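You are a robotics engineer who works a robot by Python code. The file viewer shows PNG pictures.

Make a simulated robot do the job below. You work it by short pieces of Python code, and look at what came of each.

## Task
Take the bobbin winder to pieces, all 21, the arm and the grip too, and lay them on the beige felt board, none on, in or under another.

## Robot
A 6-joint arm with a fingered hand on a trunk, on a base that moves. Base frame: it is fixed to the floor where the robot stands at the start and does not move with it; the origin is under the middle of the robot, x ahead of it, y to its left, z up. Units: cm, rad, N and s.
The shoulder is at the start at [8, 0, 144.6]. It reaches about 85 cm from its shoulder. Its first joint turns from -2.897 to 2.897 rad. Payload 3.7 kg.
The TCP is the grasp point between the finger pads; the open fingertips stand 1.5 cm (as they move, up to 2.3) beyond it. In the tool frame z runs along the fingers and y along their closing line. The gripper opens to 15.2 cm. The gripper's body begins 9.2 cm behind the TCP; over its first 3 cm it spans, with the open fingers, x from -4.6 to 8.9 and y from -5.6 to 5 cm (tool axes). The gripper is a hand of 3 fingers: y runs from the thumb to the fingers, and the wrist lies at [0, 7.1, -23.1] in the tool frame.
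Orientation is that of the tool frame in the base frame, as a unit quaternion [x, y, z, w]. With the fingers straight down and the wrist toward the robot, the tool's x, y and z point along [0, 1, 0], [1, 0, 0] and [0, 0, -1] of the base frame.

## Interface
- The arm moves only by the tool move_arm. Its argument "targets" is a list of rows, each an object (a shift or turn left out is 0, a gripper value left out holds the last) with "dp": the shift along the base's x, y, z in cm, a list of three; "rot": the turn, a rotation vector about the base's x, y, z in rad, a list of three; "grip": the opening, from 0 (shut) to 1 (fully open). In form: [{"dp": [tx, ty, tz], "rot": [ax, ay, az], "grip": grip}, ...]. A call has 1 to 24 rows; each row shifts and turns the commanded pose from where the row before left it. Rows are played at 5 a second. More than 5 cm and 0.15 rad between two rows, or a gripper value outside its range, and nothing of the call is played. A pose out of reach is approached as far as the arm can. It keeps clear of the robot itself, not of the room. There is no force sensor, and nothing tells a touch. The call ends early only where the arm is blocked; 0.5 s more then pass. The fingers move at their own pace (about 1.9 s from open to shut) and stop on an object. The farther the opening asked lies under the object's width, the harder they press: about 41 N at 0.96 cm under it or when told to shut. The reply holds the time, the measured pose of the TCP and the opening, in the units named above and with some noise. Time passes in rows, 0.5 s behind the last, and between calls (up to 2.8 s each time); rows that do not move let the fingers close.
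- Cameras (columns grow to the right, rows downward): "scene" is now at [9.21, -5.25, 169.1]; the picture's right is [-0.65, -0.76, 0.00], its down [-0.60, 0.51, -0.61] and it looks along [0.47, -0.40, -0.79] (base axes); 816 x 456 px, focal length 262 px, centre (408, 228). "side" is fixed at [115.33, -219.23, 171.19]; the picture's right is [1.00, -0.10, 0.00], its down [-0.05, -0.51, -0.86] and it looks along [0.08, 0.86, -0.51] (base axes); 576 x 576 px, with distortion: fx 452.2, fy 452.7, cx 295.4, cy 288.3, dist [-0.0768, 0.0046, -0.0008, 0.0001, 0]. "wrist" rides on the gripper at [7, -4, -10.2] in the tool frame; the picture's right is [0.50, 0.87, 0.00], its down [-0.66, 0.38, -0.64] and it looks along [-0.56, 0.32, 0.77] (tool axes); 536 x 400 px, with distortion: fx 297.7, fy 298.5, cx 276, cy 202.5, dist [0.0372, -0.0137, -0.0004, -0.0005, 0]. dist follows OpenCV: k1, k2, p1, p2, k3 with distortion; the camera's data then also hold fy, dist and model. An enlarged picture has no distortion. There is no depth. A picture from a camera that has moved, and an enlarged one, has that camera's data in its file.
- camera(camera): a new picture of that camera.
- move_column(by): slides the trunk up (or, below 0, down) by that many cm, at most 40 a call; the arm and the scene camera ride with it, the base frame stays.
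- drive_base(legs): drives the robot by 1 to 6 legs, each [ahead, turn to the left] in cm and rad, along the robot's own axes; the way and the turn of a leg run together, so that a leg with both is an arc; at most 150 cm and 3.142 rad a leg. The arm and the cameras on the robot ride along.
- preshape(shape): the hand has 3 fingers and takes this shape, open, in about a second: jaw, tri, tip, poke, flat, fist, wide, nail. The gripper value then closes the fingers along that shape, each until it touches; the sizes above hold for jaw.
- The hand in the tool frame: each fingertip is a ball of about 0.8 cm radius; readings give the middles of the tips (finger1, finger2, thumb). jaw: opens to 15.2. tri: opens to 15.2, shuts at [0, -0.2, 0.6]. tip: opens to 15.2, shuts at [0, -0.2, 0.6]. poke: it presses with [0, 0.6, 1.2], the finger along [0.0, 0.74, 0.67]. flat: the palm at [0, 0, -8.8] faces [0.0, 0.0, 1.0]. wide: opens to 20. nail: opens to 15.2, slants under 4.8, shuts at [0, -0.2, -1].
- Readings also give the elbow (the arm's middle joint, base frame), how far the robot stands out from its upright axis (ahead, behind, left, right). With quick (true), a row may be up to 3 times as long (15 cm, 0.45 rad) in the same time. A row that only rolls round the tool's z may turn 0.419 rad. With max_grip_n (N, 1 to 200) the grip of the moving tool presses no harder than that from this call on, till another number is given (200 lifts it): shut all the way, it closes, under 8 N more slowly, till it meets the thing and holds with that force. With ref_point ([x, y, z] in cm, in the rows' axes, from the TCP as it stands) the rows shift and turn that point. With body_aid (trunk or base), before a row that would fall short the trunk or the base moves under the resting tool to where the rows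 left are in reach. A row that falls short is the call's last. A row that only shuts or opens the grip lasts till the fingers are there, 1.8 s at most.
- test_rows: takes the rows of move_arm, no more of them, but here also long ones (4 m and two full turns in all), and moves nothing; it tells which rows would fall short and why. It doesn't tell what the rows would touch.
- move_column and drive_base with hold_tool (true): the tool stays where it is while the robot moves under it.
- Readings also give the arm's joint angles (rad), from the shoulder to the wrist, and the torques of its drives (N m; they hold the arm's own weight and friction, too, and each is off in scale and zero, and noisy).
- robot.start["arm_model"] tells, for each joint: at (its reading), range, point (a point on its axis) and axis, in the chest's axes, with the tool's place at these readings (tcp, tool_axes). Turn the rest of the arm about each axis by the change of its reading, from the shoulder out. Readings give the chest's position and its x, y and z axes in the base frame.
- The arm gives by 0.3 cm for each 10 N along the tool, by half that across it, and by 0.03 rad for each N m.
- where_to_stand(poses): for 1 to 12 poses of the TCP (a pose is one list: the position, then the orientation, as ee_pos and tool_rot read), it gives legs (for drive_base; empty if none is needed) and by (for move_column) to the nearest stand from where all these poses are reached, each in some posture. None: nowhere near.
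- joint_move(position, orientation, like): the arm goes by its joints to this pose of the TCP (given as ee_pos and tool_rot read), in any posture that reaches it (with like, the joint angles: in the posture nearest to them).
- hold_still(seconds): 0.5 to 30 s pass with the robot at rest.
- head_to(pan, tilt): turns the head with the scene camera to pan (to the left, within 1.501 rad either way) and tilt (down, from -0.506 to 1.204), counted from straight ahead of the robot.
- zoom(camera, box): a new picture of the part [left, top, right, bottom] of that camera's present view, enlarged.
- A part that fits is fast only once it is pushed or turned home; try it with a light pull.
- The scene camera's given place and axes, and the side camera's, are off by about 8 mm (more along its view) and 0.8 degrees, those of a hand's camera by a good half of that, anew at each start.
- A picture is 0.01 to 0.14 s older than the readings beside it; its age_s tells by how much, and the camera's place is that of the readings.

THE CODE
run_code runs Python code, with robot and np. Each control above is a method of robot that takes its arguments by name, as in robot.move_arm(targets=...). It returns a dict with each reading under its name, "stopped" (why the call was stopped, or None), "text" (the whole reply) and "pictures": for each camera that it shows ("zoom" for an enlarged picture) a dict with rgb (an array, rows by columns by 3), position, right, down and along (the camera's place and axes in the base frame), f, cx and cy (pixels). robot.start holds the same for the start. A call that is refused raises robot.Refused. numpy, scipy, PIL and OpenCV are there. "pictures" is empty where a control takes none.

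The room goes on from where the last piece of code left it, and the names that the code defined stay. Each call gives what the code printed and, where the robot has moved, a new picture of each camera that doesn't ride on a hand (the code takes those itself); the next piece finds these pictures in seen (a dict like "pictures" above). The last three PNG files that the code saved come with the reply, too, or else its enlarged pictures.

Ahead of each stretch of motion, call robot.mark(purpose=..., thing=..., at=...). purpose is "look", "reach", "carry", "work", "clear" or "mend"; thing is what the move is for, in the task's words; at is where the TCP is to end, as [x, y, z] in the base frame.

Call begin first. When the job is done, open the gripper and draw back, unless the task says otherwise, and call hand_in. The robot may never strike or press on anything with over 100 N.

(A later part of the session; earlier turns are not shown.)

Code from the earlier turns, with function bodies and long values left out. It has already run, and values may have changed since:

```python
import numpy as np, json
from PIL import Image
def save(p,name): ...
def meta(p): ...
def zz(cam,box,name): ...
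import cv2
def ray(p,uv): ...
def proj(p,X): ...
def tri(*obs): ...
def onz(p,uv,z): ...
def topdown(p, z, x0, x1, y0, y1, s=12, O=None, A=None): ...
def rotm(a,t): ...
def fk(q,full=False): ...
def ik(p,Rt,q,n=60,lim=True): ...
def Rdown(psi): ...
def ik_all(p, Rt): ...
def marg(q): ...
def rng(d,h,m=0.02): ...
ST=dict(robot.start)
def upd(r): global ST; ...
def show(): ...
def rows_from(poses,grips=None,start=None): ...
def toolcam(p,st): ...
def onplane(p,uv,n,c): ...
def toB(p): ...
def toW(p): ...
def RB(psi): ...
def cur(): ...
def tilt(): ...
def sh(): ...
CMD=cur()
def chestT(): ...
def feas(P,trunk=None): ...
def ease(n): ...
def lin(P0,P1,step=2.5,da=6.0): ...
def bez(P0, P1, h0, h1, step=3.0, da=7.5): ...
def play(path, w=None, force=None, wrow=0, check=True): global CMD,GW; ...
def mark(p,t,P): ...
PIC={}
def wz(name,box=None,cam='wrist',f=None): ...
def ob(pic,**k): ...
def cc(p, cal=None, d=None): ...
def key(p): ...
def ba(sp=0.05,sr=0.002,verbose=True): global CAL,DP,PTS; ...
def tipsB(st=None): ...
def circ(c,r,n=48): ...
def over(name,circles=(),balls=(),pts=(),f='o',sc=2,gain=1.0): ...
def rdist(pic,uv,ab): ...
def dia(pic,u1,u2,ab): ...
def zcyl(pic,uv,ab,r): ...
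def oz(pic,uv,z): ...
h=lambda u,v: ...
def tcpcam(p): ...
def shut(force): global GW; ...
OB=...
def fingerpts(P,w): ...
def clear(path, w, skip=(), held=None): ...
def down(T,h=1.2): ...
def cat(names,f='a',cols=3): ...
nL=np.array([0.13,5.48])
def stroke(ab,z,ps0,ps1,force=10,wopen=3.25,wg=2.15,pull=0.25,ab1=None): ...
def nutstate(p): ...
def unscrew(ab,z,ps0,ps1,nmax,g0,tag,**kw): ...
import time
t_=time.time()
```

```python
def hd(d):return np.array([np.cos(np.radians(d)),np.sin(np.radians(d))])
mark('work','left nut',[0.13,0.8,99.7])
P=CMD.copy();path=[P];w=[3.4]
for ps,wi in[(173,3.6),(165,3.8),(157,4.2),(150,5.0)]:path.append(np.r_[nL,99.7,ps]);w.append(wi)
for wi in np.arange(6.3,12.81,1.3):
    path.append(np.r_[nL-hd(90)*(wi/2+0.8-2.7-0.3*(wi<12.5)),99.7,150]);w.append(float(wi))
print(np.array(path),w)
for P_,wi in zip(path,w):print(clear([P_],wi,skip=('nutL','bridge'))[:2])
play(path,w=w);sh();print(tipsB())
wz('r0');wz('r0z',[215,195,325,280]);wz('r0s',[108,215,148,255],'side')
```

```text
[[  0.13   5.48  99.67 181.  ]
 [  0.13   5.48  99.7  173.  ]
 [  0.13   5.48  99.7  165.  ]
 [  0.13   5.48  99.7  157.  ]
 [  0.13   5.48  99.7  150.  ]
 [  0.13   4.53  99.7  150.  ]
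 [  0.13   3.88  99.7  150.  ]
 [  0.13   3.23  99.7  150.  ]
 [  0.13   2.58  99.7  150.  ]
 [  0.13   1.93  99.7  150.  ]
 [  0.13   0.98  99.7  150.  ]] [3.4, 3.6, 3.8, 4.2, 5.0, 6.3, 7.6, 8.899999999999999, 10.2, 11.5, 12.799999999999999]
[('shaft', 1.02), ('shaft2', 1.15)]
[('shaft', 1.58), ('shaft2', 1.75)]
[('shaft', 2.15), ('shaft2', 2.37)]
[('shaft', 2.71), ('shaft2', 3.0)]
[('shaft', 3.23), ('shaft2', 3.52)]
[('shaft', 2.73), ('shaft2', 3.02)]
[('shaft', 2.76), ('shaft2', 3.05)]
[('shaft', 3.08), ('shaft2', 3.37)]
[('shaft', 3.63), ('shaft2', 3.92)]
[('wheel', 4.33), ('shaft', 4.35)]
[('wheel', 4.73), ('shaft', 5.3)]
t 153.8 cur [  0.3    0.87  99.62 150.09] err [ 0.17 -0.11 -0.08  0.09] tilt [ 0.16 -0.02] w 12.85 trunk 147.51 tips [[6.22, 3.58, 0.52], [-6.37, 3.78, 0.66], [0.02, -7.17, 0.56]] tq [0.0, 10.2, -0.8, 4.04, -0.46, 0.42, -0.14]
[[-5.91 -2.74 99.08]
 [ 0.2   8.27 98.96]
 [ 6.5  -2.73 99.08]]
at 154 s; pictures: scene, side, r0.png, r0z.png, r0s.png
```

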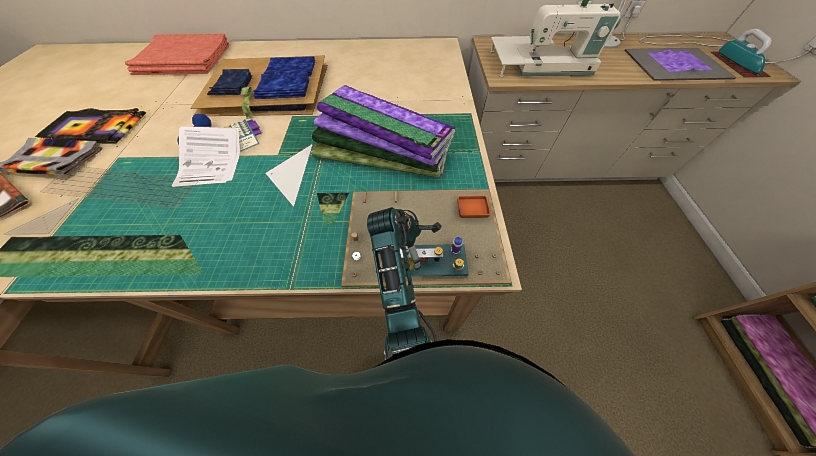

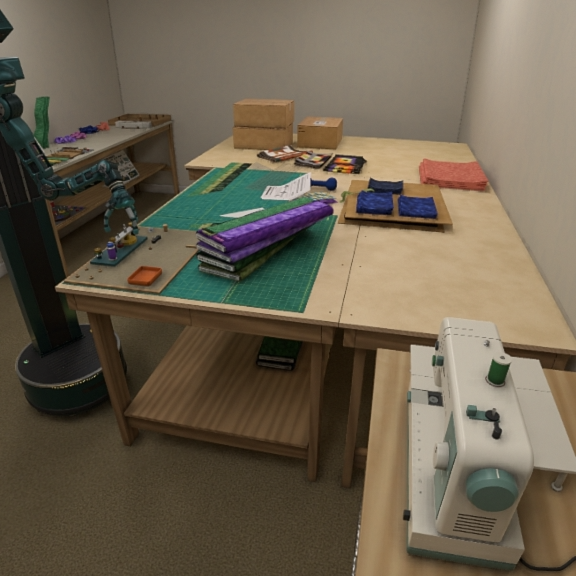

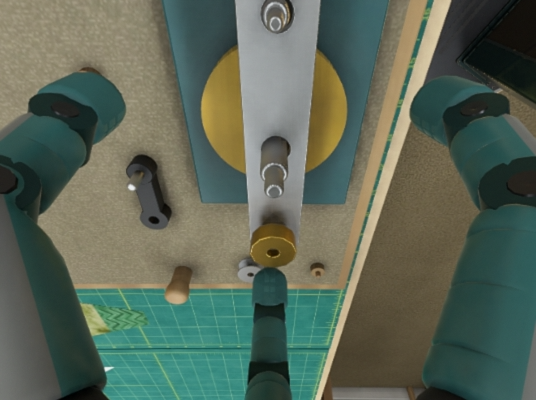

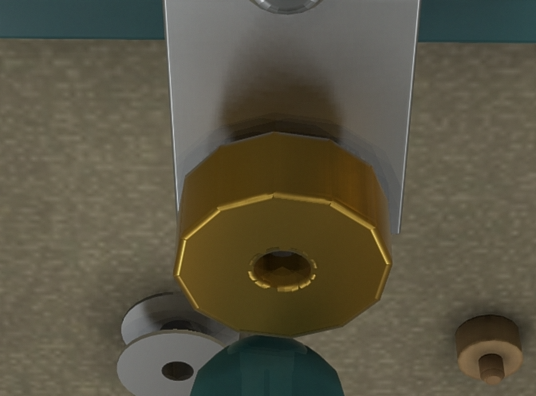

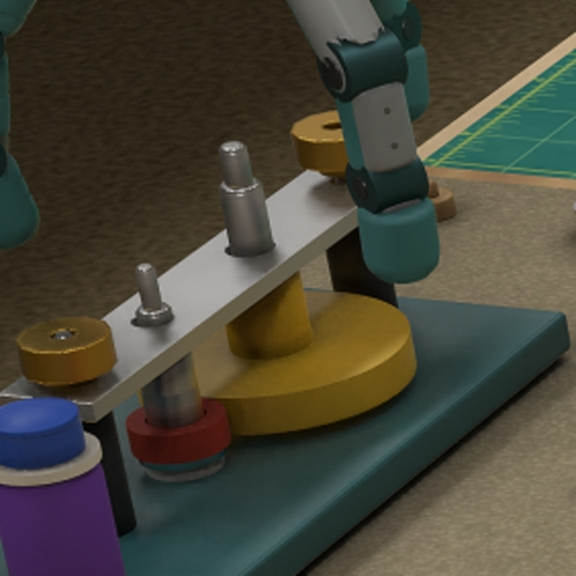

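```python
tc_=tcpcam(PIC['r0z']);X=oz('r0z',(283,269),99.32);print(tc_,X,X-tc_[:3],CMD,cur())
print('shaft',oz('r0',(273.5,190.5),100.8))
wz('r0f',[40,170,200,300],'side');
wz('r0g',[90,195,150,255],'side');over('r0g',circles=[((.13,5.48,99.32),1.28),((.13,5.48,98.32),1.28)],balls=tipsB(),f='a',gain=1.5)
```

```text
[  0.25   0.97  99.7  150.09] [ 0.08  5.37 99.32] [-0.17  4.4  -0.38] [  0.13   0.98  99.7  150.  ] [  0.3    0.87  99.62 150.09]
shaft [  0.1  -0.1 100.8]
at 154 s; pictures: r0f.png, r0g.png, a.png
```

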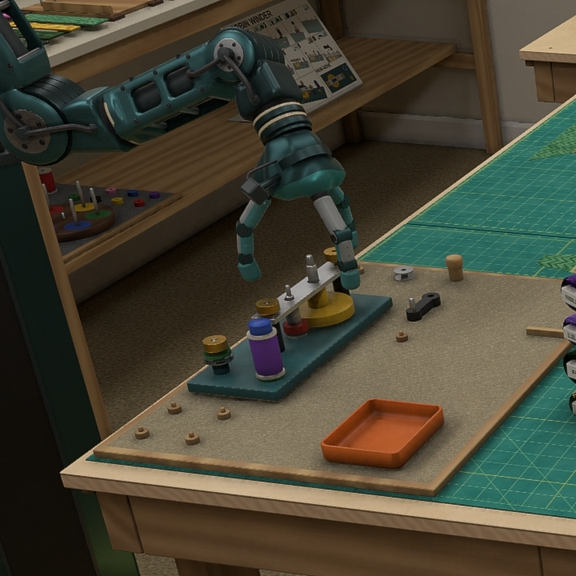

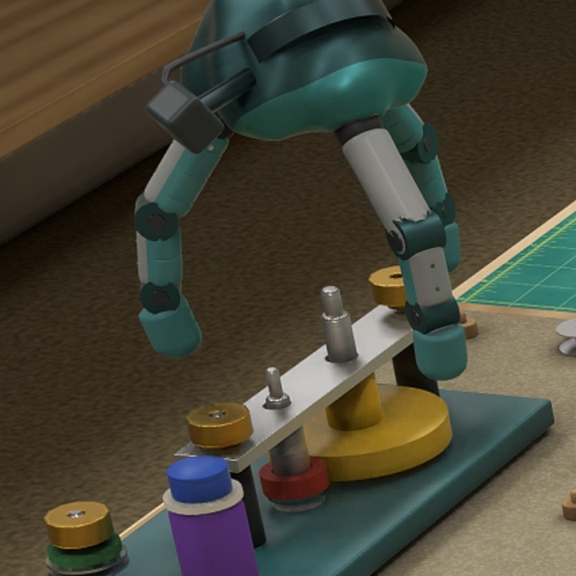

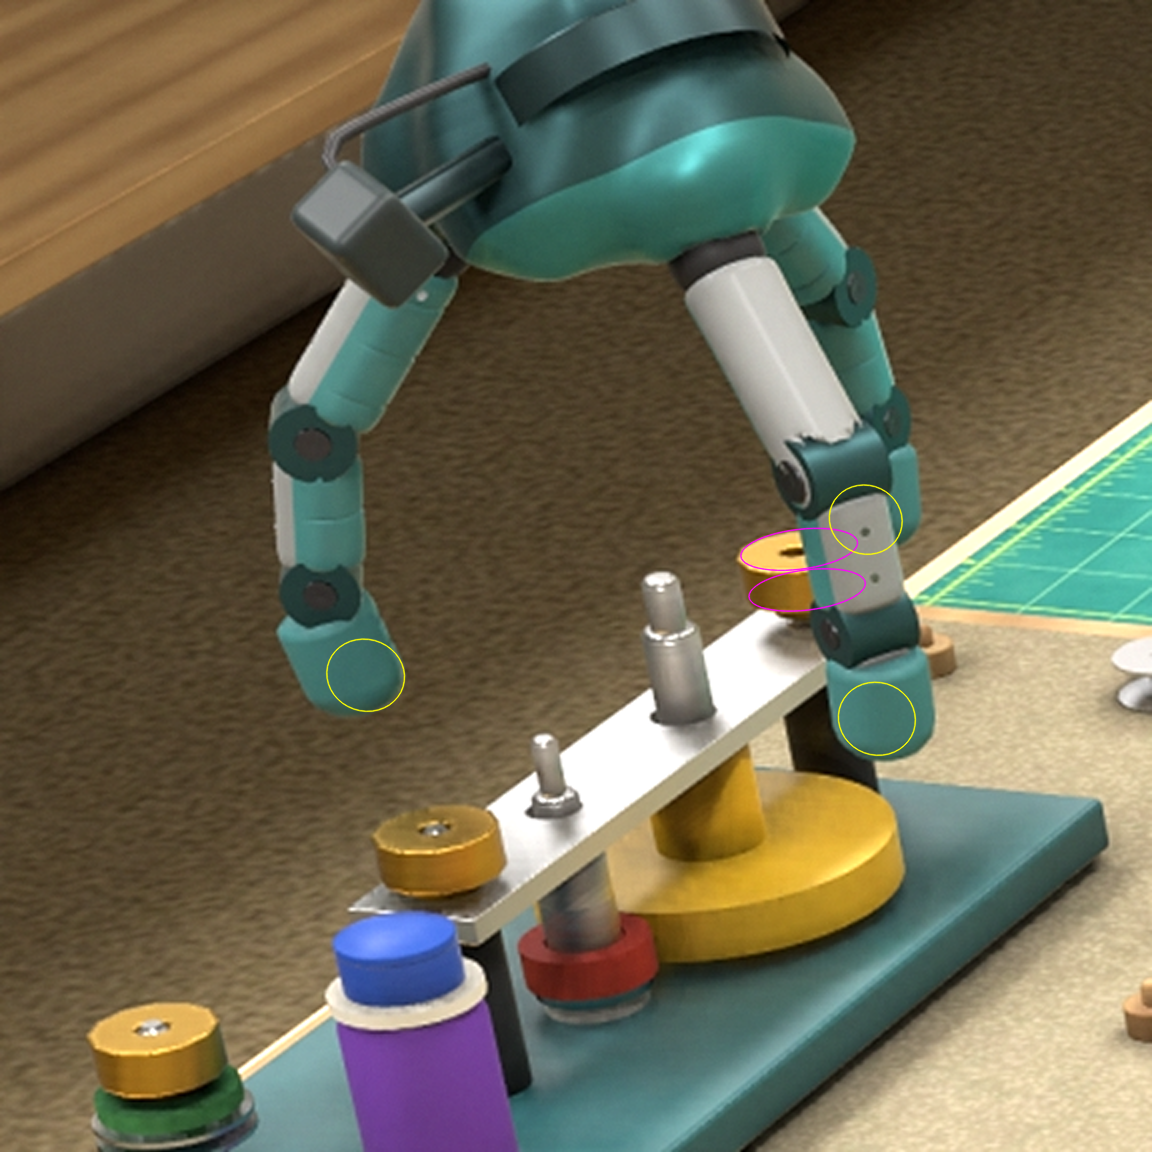

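```python
def orbit(c,r,t0,t1,z0,z1,psi=150,dt=24):
    n=int(round((t1-t0)/dt));return [np.r_[c+r*hd(t0+(t1-t0)*(i+1)/n),z0+(z1-z0)*(i+1)/n,psi] for i in range(n)]
oc=np.array([0.03,5.42-8.15])
path=[np.r_[oc+2.9*hd(90),99.7,150],np.r_[oc+2.45*hd(108),99.7,150],np.r_[oc+2.15*hd(128),99.7,150],np.r_[oc+2.05*hd(150),99.7,150]]+orbit(oc,2.05,150,450,99.7,99.8)
print(clear(path,14.4,skip=('nutL','bridge')))
play(path,w=14.4,force=30);sh();print(tipsB())
wz('r1z',[215,215,325,300]);wz('r1s',[108,215,148,255],'side');wz('r1')
```

```text
[('shaft', 1.7), ('shaft2', 1.99), ('nutR', 3.37), ('spin', 3.89)]
t 158.0 cur [ -0.06  -0.7   99.77 150.09] err [-0.09 -0.02 -0.03  0.09] tilt [-0.2 -0.3] w 14.24 trunk 147.51 tips [[7.0, 4.06, 0.62], [-6.99, 4.07, 0.59], [0.01, -8.13, 0.58]] tq [0.74, 9.85, -0.6, 4.16, -0.41, 0.47, -0.25]
[[-7.07 -4.74 99.2 ]
 [-0.1   7.39 99.14]
 [ 6.98 -4.76 99.19]]
at 158 s; pictures: scene, side, r1z.png, r1s.png, r1.png
```

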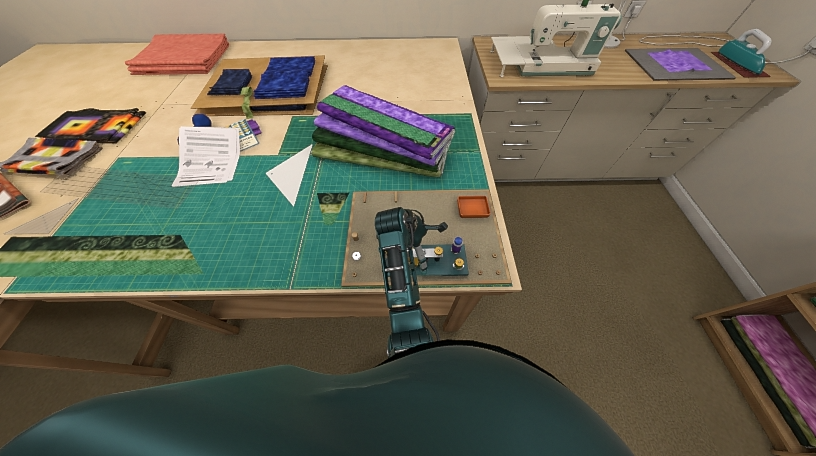

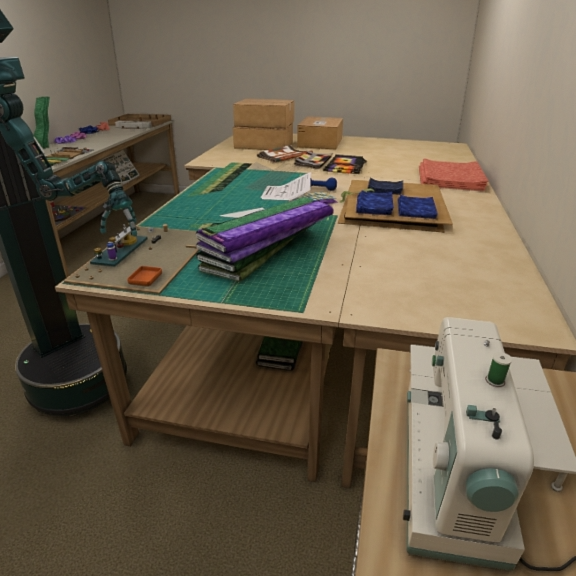

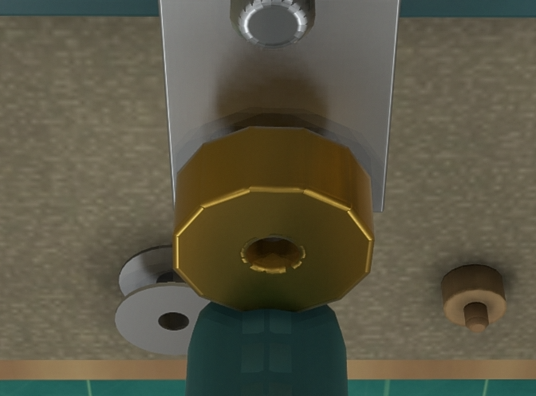

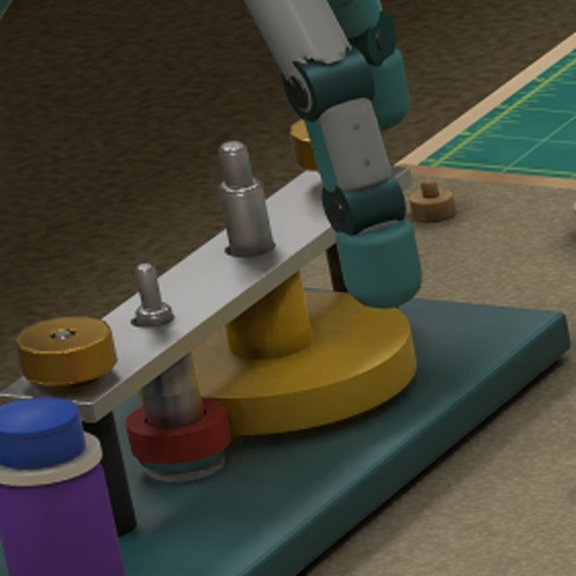

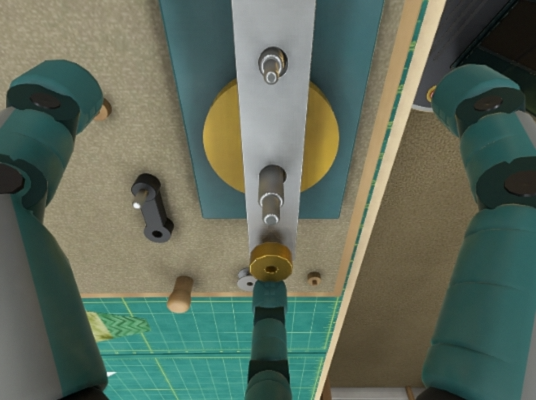

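```python
def crop(n,box,s=6):
    x0,y0,x1,y1=box;return cv2.resize(np.clip(PIC[n]['rgb'][y0:y1,x0:x1]*1.6,0,255).astype(np.uint8),None,fx=s,fy=s,interpolation=cv2.INTER_CUBIC)
im=np.hstack([crop(n,(280,100,350,200)) for n in('n3s','nBs','r0s','r1s')])
for y in range(0,600,60):im[y,::4]=(255,0,255)
Image.fromarray(im).save('a.png')
for n,s,u in[('r1z',(272,23),(273,254))]:
    S=oz(n,s,100.8);print(S,rdist(n,u,S[:2]+[0,5.49]),zcyl(n,u,S[:2]+[0,5.49],0))
q=cc(PIC['r1z']);o,d=ray(q,(273,254));print(o+d*(S[1]+5.49-o[1])/d[1])
S=oz('r0',(273.5,190.5),100.8);o,d=ray(cc(PIC['r0z']),(283,269));print(o+d*(S[1]+5.49-o[1])/d[1])
```

```text
[  0.17  -0.27 100.8 ] (0.00936257567059914, 99.22950174931536) 99.23
[ 0.16  5.22 99.23]
[ 0.08  5.39 99.31]
at 158 s; pictures: a.png
```

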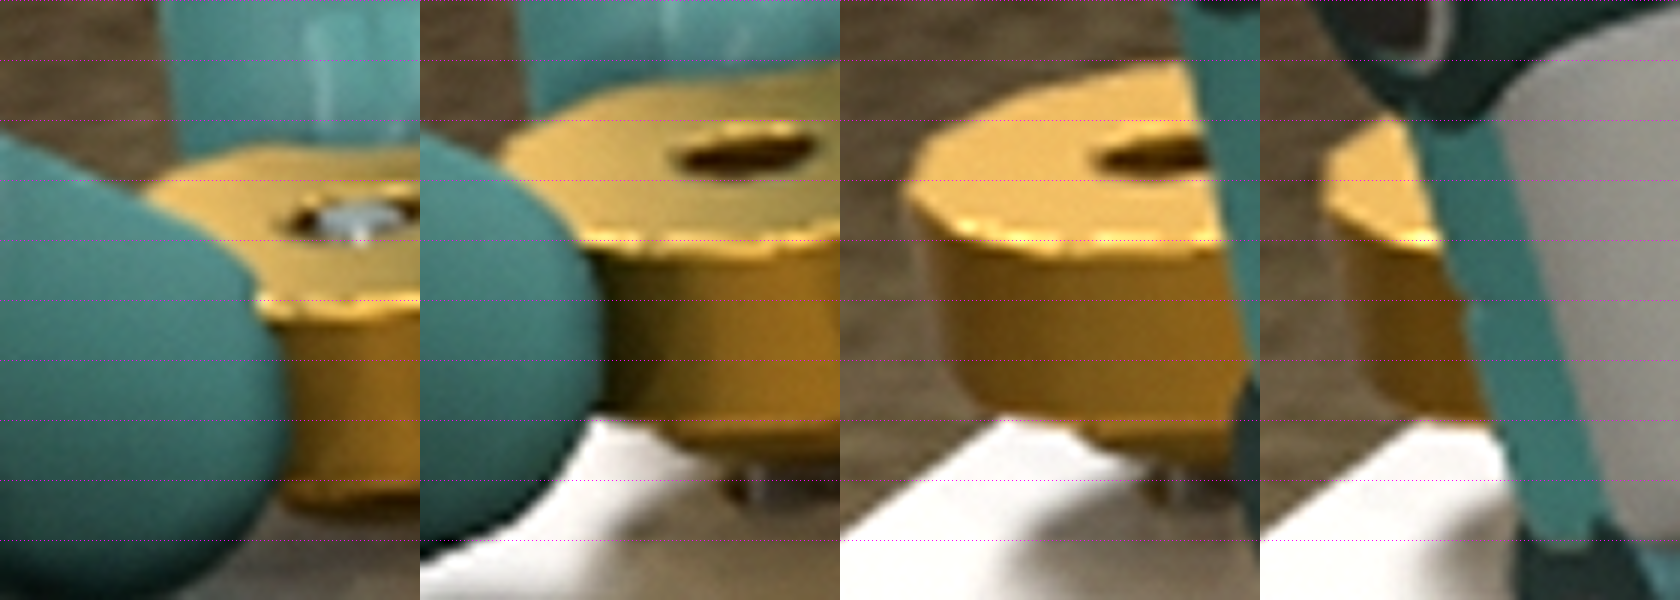

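```python
X=oz('r1z',(273,254),99.3);print(X-tcpcam(PIC['r1z'])[:3]+CMD[:3])
oc=np.array([0.08,5.42-8.05])
path=[np.r_[oc+1.88*hd(112),99.7,150]]+orbit(oc,1.82,112,450,99.7,99.8)
play(path);sh();print(tipsB())
wz('r2z',[215,215,325,300]);wz('r2s',[108,215,148,255],'side',f='t')
im=np.hstack([crop(n,(280,100,350,200)) for n in('r0s','r1s','r2s')])
for y in range(0,600,60):im[y,::4]=(255,0,255)
Image.fromarray(im).save('a.png')
```

```text
[-0.03  5.31 99.32]
t 161.5 cur [ -0.02  -0.93  99.79 150.09] err [-0.1  -0.12 -0.01  0.09] tilt [-0.2 -0.3] w 14.42 trunk 147.52 tips [[7.0, 4.06, 0.62], [-7.14, 4.04, 0.61], [0.01, -8.13, 0.58]] tq [0.91, 9.39, -0.66, 4.56, -0.45, 0.31, -0.29]
[[-7.03 -4.97 99.22]
 [ 0.04  7.27 99.14]
 [ 7.02 -4.99 99.21]]
at 161 s; pictures: scene, side, r2z.png, t.png, a.png
```

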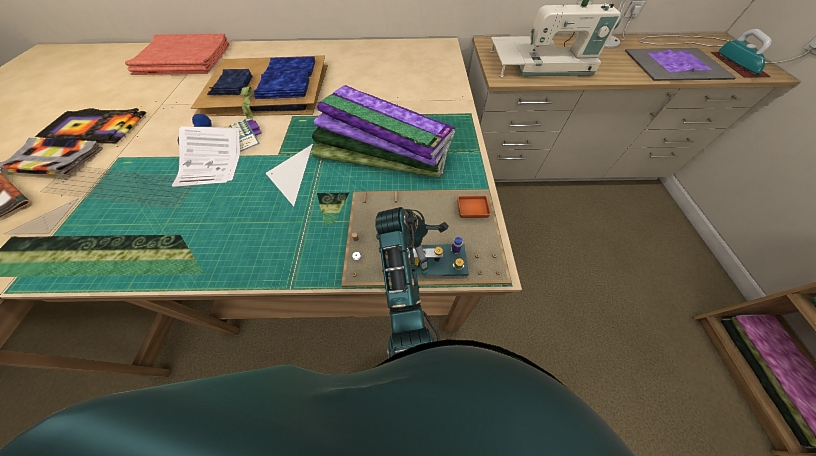

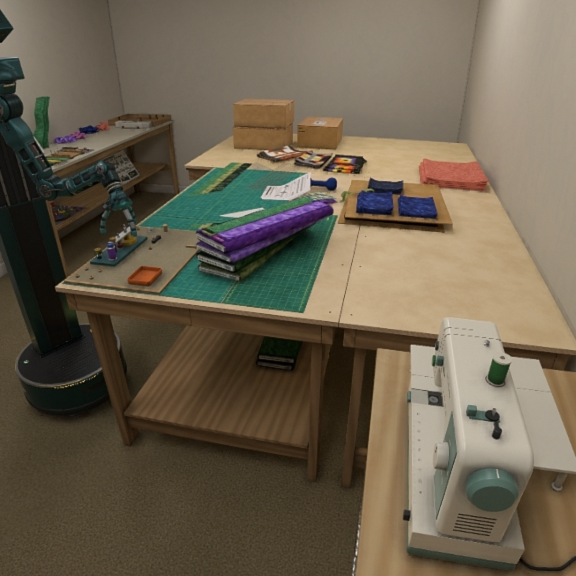

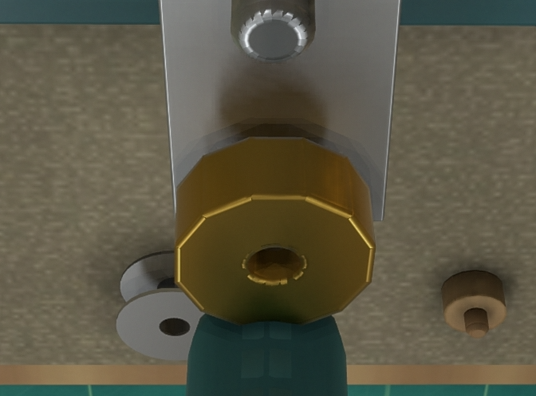

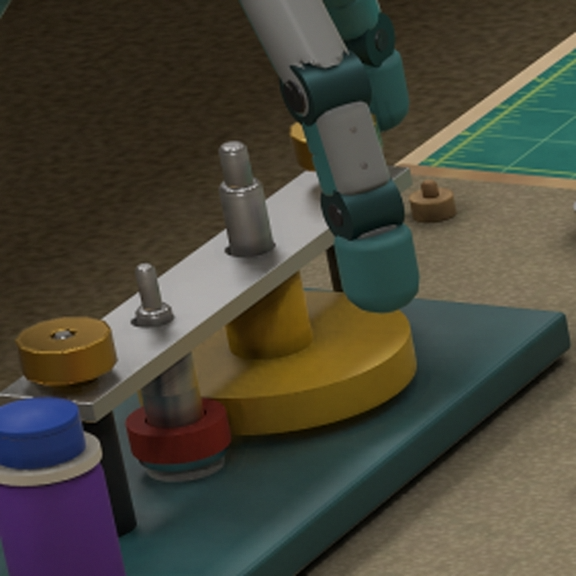

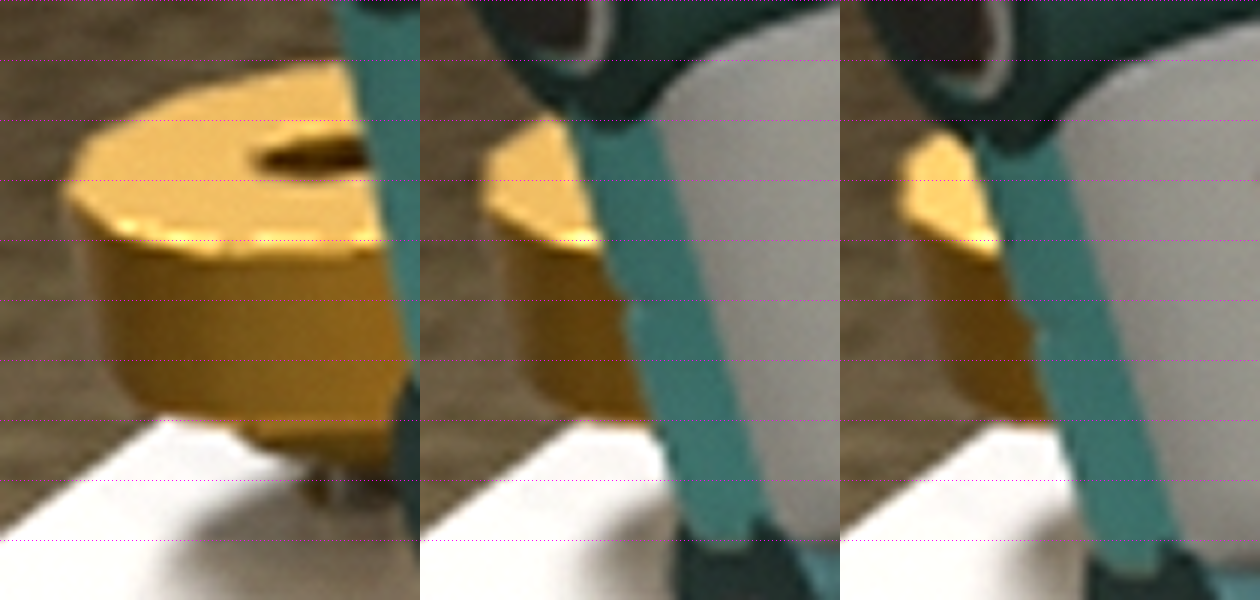

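```python
G=np.r_[0.08,5.42,99.5,150]
path=lin(CMD,G,0.9);n=len(path);ws=[14.4]+list(np.linspace(13.0,4.6,n-1));path+=[G];ws+=[3.4]
for P_,wi in zip(path,ws):print(P_,round(wi,1),round(P_[1]+wi/2+0.8-5.42,2),clear([P_],wi,skip=('nutL','bridge'))[:1])
play(path+[G],w=[float(v) for v in ws]+[2.1],force=10);sh()
mark('work','left nut',G+[0,0,2,0])
play(lin(CMD,CMD+[0,0,0.5,8],0.25));sh()
wz('r3z',[215,145,335,235]);wz('r3s',[108,215,148,255],'side')
```

```text
[  0.08   0.08  99.76 150.  ] 14.4 2.66 [('wheel', 5.49)]
[  0.08   0.97  99.71 150.  ] 13.0 2.85 [('wheel', 4.82)]
[  0.08   1.86  99.67 150.  ] 11.3 2.9 [('wheel', 4.29)]
[  0.08   2.75  99.63 150.  ] 9.6 2.95 [('shaft', 3.42)]
[  0.08   3.64  99.59 150.  ] 8.0 3.0 [('shaft', 2.85)]
[  0.08   4.53  99.54 150.  ] 6.3 3.05 [('shaft', 2.77)]
[  0.08   5.42  99.5  150.  ] 4.6 3.1 [('shaft', 3.18)]
[  0.08   5.42  99.5  150.  ] 3.4 2.5 [('shaft', 3.08)]
t 166.7 cur [  0.05   5.34  99.53 150.09] err [-0.03 -0.08  0.03  0.09] tilt [-0.2 -0.3] w 2.44 trunk 147.52 tips [[1.56, 0.9, 0.57], [-1.68, 0.93, 0.52], [0.0, -1.81, 0.51]] tq [-0.17, 10.88, -0.67, 4.73, -0.26, 0.52, -0.09]
t 167.5 cur [  0.05   5.4   99.97 158.  ] err [-0.03 -0.02 -0.03 -0.  ] tilt [ 0.07 -0.25] w 2.41 trunk 147.52 tips [[1.56, 0.9, 0.57], [-1.68, 0.93, 0.52], [0.0, -1.81, 0.51]] tq [0.42, 10.61, -0.76, 4.34, -0.15, 0.4, -0.14]
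at 168 s; pictures: scene, side, r3z.png, r3s.png
```

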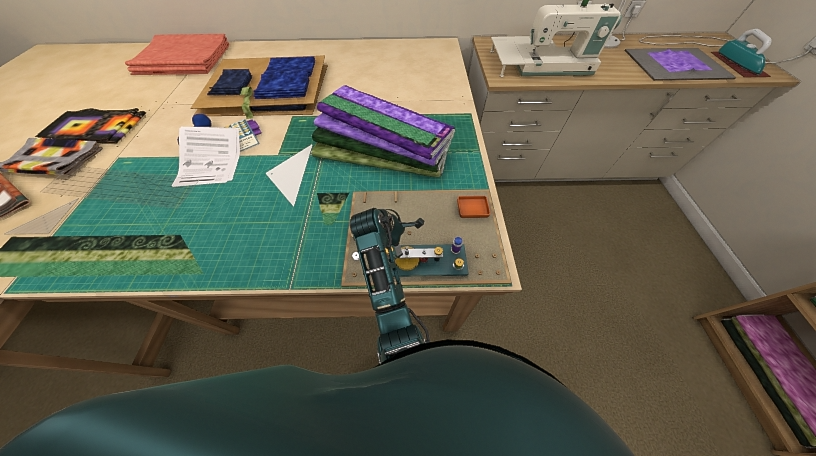

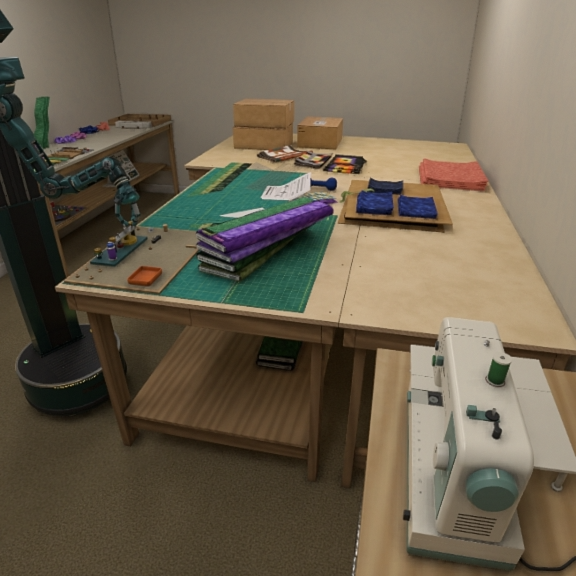

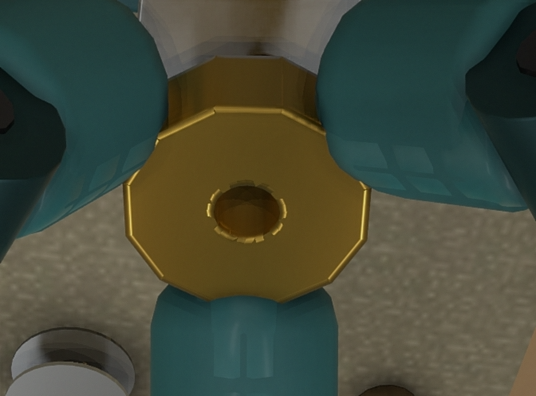

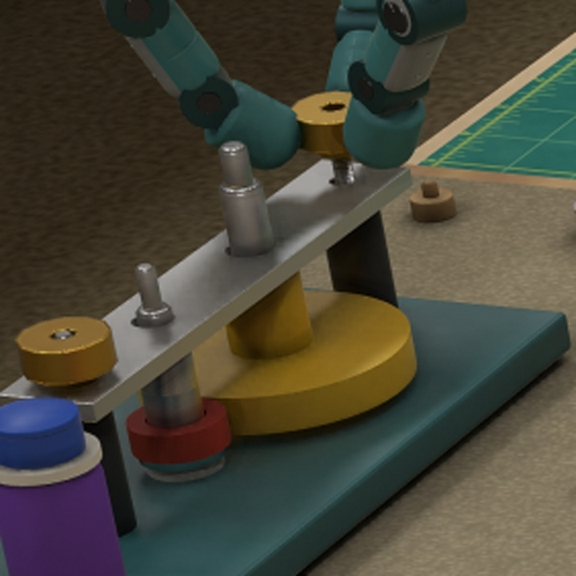

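```python
FZ=91.28
BOX={'plate':(-5.45,5.6,-19.5,7.6,92.8),'tray':(17.3,27,-31.5,-20,93.3),'bar1':(24.8,30,15.5,16.6,92.2),'bar2':(24.8,30,3.3,4.4,92.2)}
def clear(path,w,skip=(),held=None,top=4):
    res={};pp=[path[0]]
    for Q in path[1:]:pp+=lin(pp[-1],Q,0.5,3)
    for P in pp:
        F=fingerpts(P,w)
        for n,o in list(OB.items())+list(BOX.items()):
            if any(n.startswith(s) for s in skip):continue
            if len(o)==4:D=lambda a,b:np.hypot(a-o[0],b-o[1])-o[2]
            else:D=lambda a,b:np.hypot(np.maximum(0,np.maximum(o[0]-a,a-o[1])),np.maximum(0,np.maximum(o[2]-b,b-o[3])))
            z=o[-1];g=(np.hypot(np.maximum(D(F[:,0],F[:,1]),0),np.maximum(F[:,2]-z,0))-F[:,3]).min()
            if held:g=min(g,max(D(P[0],P[1])-held[0],P[2]-held[1]-z))
            res[n]=min(res.get(n,99),g)
    return [(k,round(float(v),2)) for k,v in sorted(res.items(),key=lambda t:t[1])[:top]]
del OB['nutL'];OB['studL']=(0.1,5.45,0.3,98.9);OB['nutR']=(0.06,-9.82,1.3,98.95)
for a,b in[(9.8,-6),(10.2,-6.5),(10.2,-7)]:
    for ps in(130,140,150,160):print(a,b,ps,clear([np.array([a,b,92.85,ps])],3.4,top=2),round(feas(np.array([a,b,92.85,ps])),2))
```

```text
9.8 -6 130 [('plate', -0.41), ('p1', 0.19)] 0.89
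9.8 -6 140 [('plate', -0.32), ('p1', 0.16)] 0.73
9.8 -6 150 [('plate', -0.19), ('p1', 0.39)] 0.51
9.8 -6 160 [('plate', 0.11), ('p1', 0.85)] 0.27
10.2 -6.5 130 [('plate', -0.24), ('p1', 0.49)] 0.85
10.2 -6.5 140 [('plate', -0.14), ('p1', 0.33)] 0.73
10.2 -6.5 150 [('plate', 0.09), ('p1', 0.43)] 0.5
10.2 -6.5 160 [('plate', 0.44), ('p1', 0.79)] 0.26
10.2 -7 130 [('plate', -0.24), ('p1', 0.82)] 0.85
10.2 -7 140 [('plate', -0.14), ('p1', 0.62)] 0.72
10.2 -7 150 [('plate', 0.09), ('p1', 0.71)] 0.49
10.2 -7 160 [('plate', 0.44), ('p1', 1.07)] 0.25
at 168 s; pictures: none, as the robot has not moved
```

```python
def carry(T,lift,h0,h1,thing,held,w=2.4,skip=(),dstep=1.3,go=True,force=None):
    T=np.array(T,float);H=T+[0,0,dstep,0]
    up=lin(CMD,CMD+[0,0,lift,0],1.2) if lift else [CMD];path=(up if lift else [])+bez(up[-1],H,h0,h1,3.0)+down(T,dstep)
    c=clear(path,w,held=held,skip=skip);print('carry',c,len(path),round(min(feas(P) for P in path),2))
    if go:
        assert c[0][1]>0.05
        mark('carry',thing,T);play(path,force=force);sh()
    return path
def letgo(thing,w):
    mark('clear',thing,CMD+[0,0,3,0]);play([CMD.copy()],w=w)
carry([10.6,-7,92.86,160],1.6,3,11,'left nut',(1.3,1.6),skip=('studL',))
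letgo('left nut',3.4);OB['nutL']=(10.6,-7,1.3,92.65)
nR=np.array([0.06,-9.82]);oc=nR-[0,8.07]
S=np.r_[oc+3.0*hd(20),99.25,150];H=S+[0,0,2.0,0]
up=[CMD+[0,0,1.3,0],CMD+[0,0,3.2,0]];path=up+bez(up[-1],H,9,5,2.2)+[S+[0,0,0.8,0],S];n=len(path)
ws=[3.4]*3+[float(v) for v in np.minimum(14.4,3.4+1.6*np.arange(1,n-2))]
for P_,wi in zip(path,ws):print(P_,round(wi,1),clear([P_],wi,top=2),round(feas(P_),2))
```

```text
carry [('plate', 1.16), ('p1', 1.2), ('shaft2', 1.5), ('bridge7', 1.7)] 13 0.21
t 170.6 cur [ 10.63  -7.15  92.87 160.05] err [ 0.03 -0.15  0.01  0.05] tilt [-0.09 -0.24] w 2.36 trunk 147.52 tips [[1.42, 0.87, 0.53], [-1.81, 0.95, 0.46], [0.02, -1.63, 0.5]] tq [0.19, 13.6, -0.7, 4.95, -0.24, 0.42, -0.18]
[ 10.6   -7.    94.16 160.  ] 3.4 [('nutL', 0.71), ('plate', 1.6)] 0.24
[ 10.6   -7.    96.06 160.  ] 3.4 [('nutL', 2.26), ('plate', 3.15)] 0.21
[ 10.45  -7.19  98.12 159.81] 3.4 [('nutL', 4.18), ('spool', 4.18)] 0.19
[  9.99  -7.79 100.04 159.2 ] 5.0 [('spool', 3.43), ('nutR', 4.04)] 0.17
[  9.21  -8.78 101.68 158.2 ] 6.6 [('spool', 2.68), ('nutR', 4.12)] 0.16
[  8.19 -10.07 102.94 156.88] 8.2 [('spool', 2.53), ('nutR', 4.44)] 0.14
[  7.03 -11.57 103.77 155.37] 9.8 [('spool', 2.87), ('nutR', 5.19)] 0.12
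[  5.77 -13.17 104.16 153.75] 11.4 [('spool', 3.46), ('nutR', 5.89)] 0.11
[  4.5  -14.79 104.02 152.1 ] 13.0 [('spool', 4.73), ('nutR', 4.86)] 0.1
[  3.37 -16.24 103.1  150.63] 14.4 [('nutR', 3.43), ('spin', 4.39)] 0.09
[  2.88 -16.86 101.25 150.  ] 14.4 [('nutR', 1.59), ('bridge0', 2.56)] 0.1
[  2.88 -16.86 100.05 150.  ] 14.4 [('nutR', 0.95), ('bridge0', 1.48)] 0.1
[  2.88 -16.86  99.25 150.  ] 14.4 [('bridge0', 0.85), ('nutR', 0.88)] 0.11
at 172 s; pictures: scene, side
```

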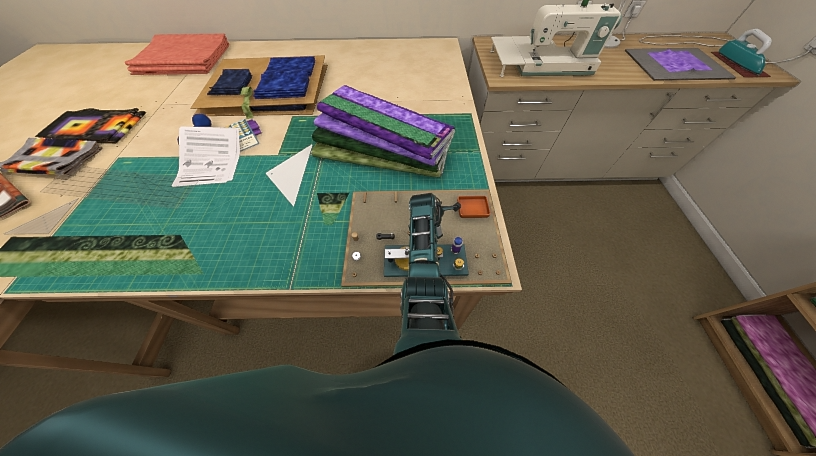

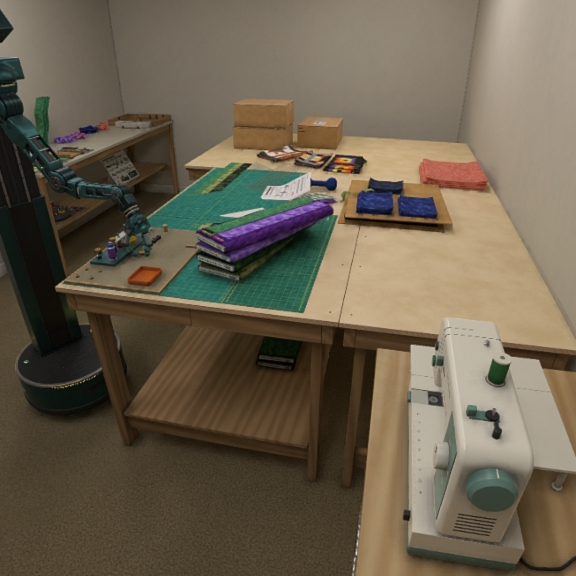

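```python
PS=140;oc=nR-8.07*hd(PS-60)
S=np.r_[oc+3.0*hd(20),99.25,PS];H=S+[0,0,2.0,0]
path=up+bez(up[-1],H,8,4,2.2)+[S+[0,0,0.8,0],S];n=len(path)
ws=[3.4]*3+[float(v) for v in np.minimum(14.4,3.4+1.6*np.arange(1,n-2))]
print(min(clear([P_],wi,top=1)[0][1] for P_,wi in zip(path,ws)))
o_=orbit(oc,1.8,0,360,99.25,99.25,PS);print(clear(o_,14.4,skip=('nutR','bridge')),min(feas(P) for P in o_))
mark('reach','right nut',S);play(path,w=ws);sh();print(tipsB())
wz('q0');wz('q0z',[255,205,375,295]);wz('q0s',[98,222,128,252],'side')
```

```text
0.71
[('spin', 0.02), ('spool', 2.81), ('tens', 3.18), ('shaft', 4.72)] 0.19710827186463886
t 174.9 cur [  1.28 -16.74  99.25 139.94] err [-0.2   0.    0.   -0.06] tilt [-0.06 -0.32] w 14.04 trunk 147.52 tips [[6.95, 3.98, 0.58], [-6.94, 4.02, 0.59], [0.0, -8.04, 0.62]] tq [0.73, 11.32, -0.68, 4.56, -0.21, 0.48, -0.22]
[[ -6.24 -19.5   98.69]
 [  2.67  -8.84  98.61]
 [  7.43 -21.92  98.65]]
at 175 s; pictures: scene, side, q0.png, q0z.png, q0s.png
```

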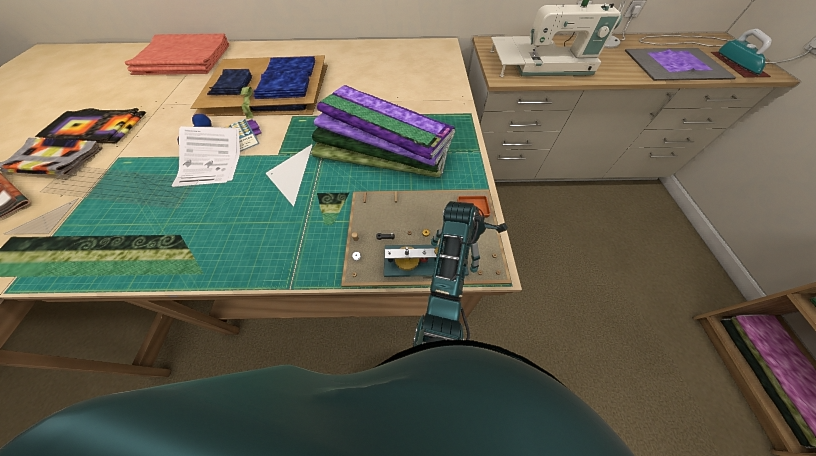

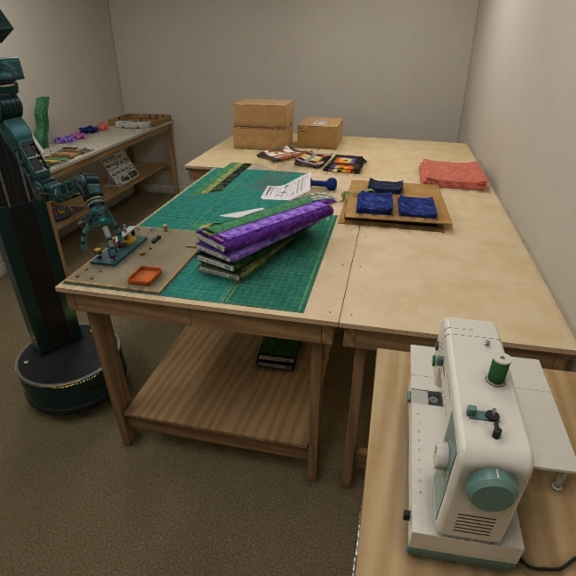

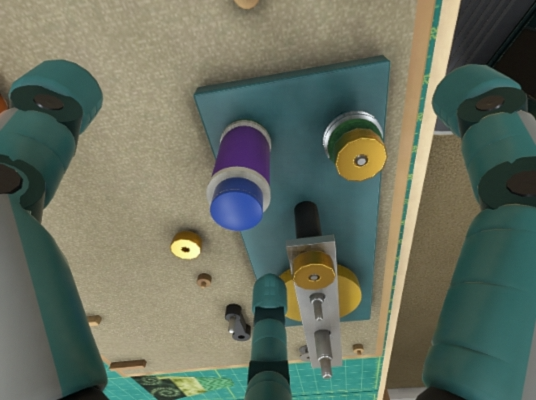

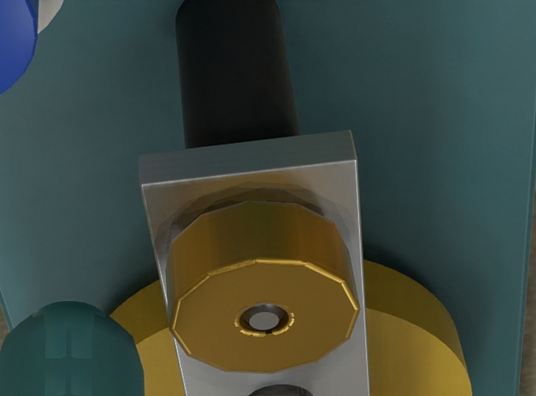

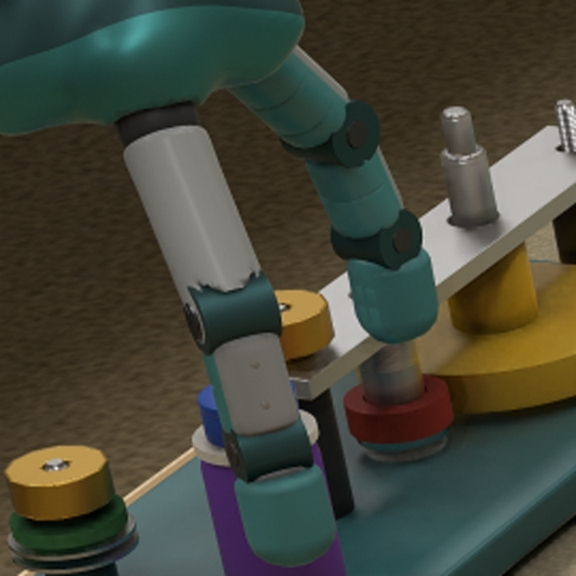

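```python
X=oz('q0z',(264,321),98.96);tc_=tcpcam(PIC['q0z']);print(X,tc_,X-tc_[:3]+CMD[:3])
ob('q0z',nutR=(264,321));ob('q0',tens=(361.5,161),p1=(203,284),p2=(359.5,353))
nR=0.5*(np.array([0.06,-9.82])+(X-tc_[:3]+CMD[:3])[:2]);oc=nR-8.07*hd(PS-60);print(nR)
path=[np.r_[oc+2.4*hd(36),99.25,PS],np.r_[oc+1.95*hd(55),99.25,PS],np.r_[oc+1.8*hd(78),99.25,PS]]+orbit(oc,1.8,78,440,99.25,99.36,PS)
mark('work','right nut',path[-1]);play(path);sh();print(tipsB())
wz('q1z',[215,215,325,300]);wz('q1s',[98,222,128,252],'side')
```

```text
[ 0.14 -9.92 98.96] [  1.55 -16.97  99.37 139.88] [ 0.07 -9.69 98.84]
[ 0.07 -9.75]
t 178.9 cur [ -1.11 -15.99  99.42 139.91] err [-0.09 -0.06  0.06 -0.09] tilt [ 0.09 -0.35] w 14.42 trunk 147.52 tips [[6.95, 3.98, 0.58], [-7.11, 4.06, 0.65], [0.0, -8.04, 0.62]] tq [0.38, 9.61, -0.68, 4.75, -0.62, 0.34, -0.36]
[[ -8.63 -18.75  98.84]
 [  0.36  -7.94  98.72]
 [  5.04 -21.17  98.84]]
at 179 s; pictures: scene, side, q1z.png, q1s.png
```

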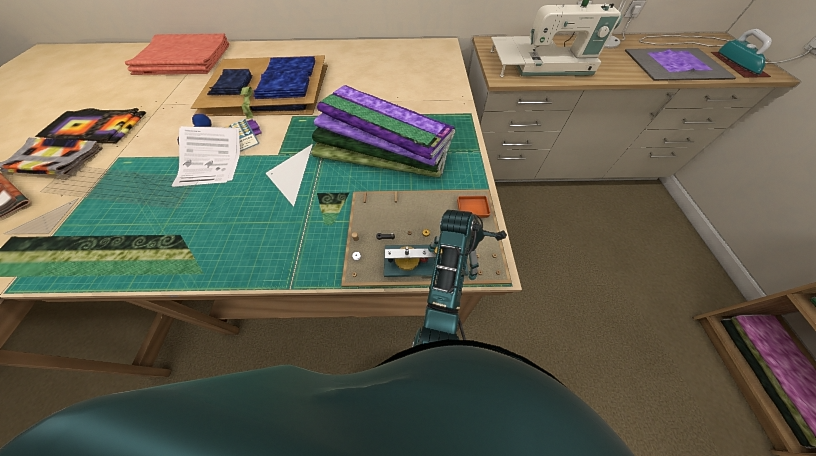

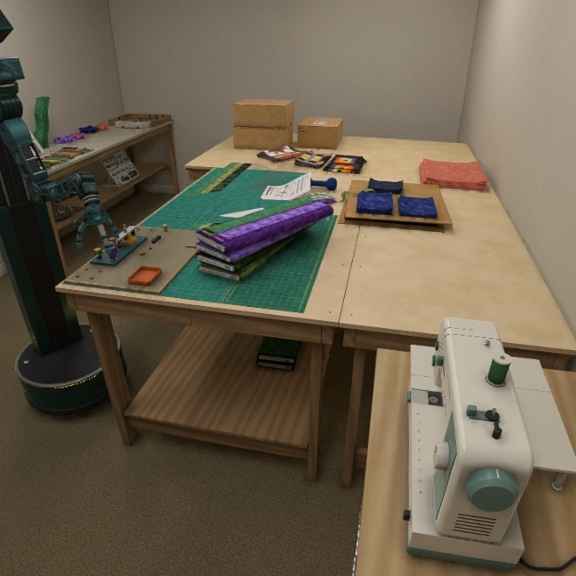

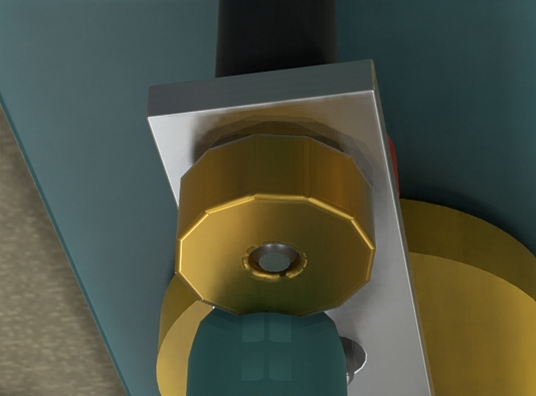

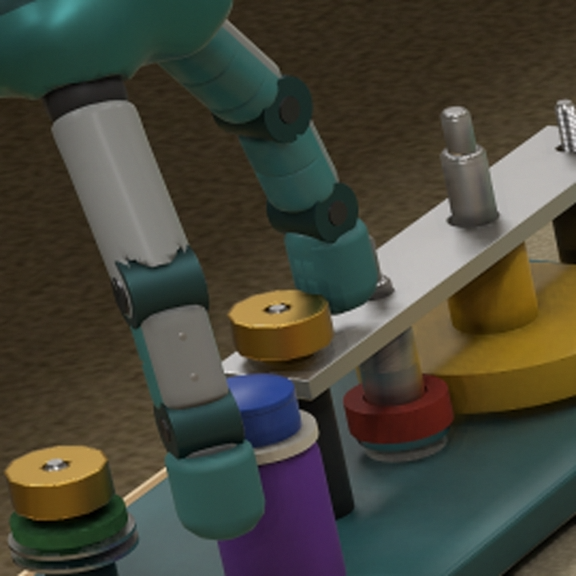

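```python
path=[np.r_[oc+1.62*hd(100),99.3,PS]]+orbit(oc,1.55,100,440,99.28,99.36,PS)
play(path);sh();print(tipsB())
wz('q2z',[215,215,325,300]);wz('q2s',[98,222,128,252],'side')
```

```text
t 182.4 cur [ -0.96 -16.2   99.51 139.94] err [ 0.1  -0.02  0.15 -0.06] tilt [ 0.03 -0.25] w 14.46 trunk 147.69 tips [[6.95, 3.98, 0.58], [-7.34, 4.25, 0.45], [0.0, -8.04, 0.62]] tq [1.52, 9.9, -0.61, 3.9, -0.65, 0.23, -0.46]
[[ -8.48 -18.96  98.94]
 [  0.51  -7.84  99.02]
 [  5.19 -21.37  98.92]]
at 182 s; pictures: scene, side, q2z.png, q2s.png
```

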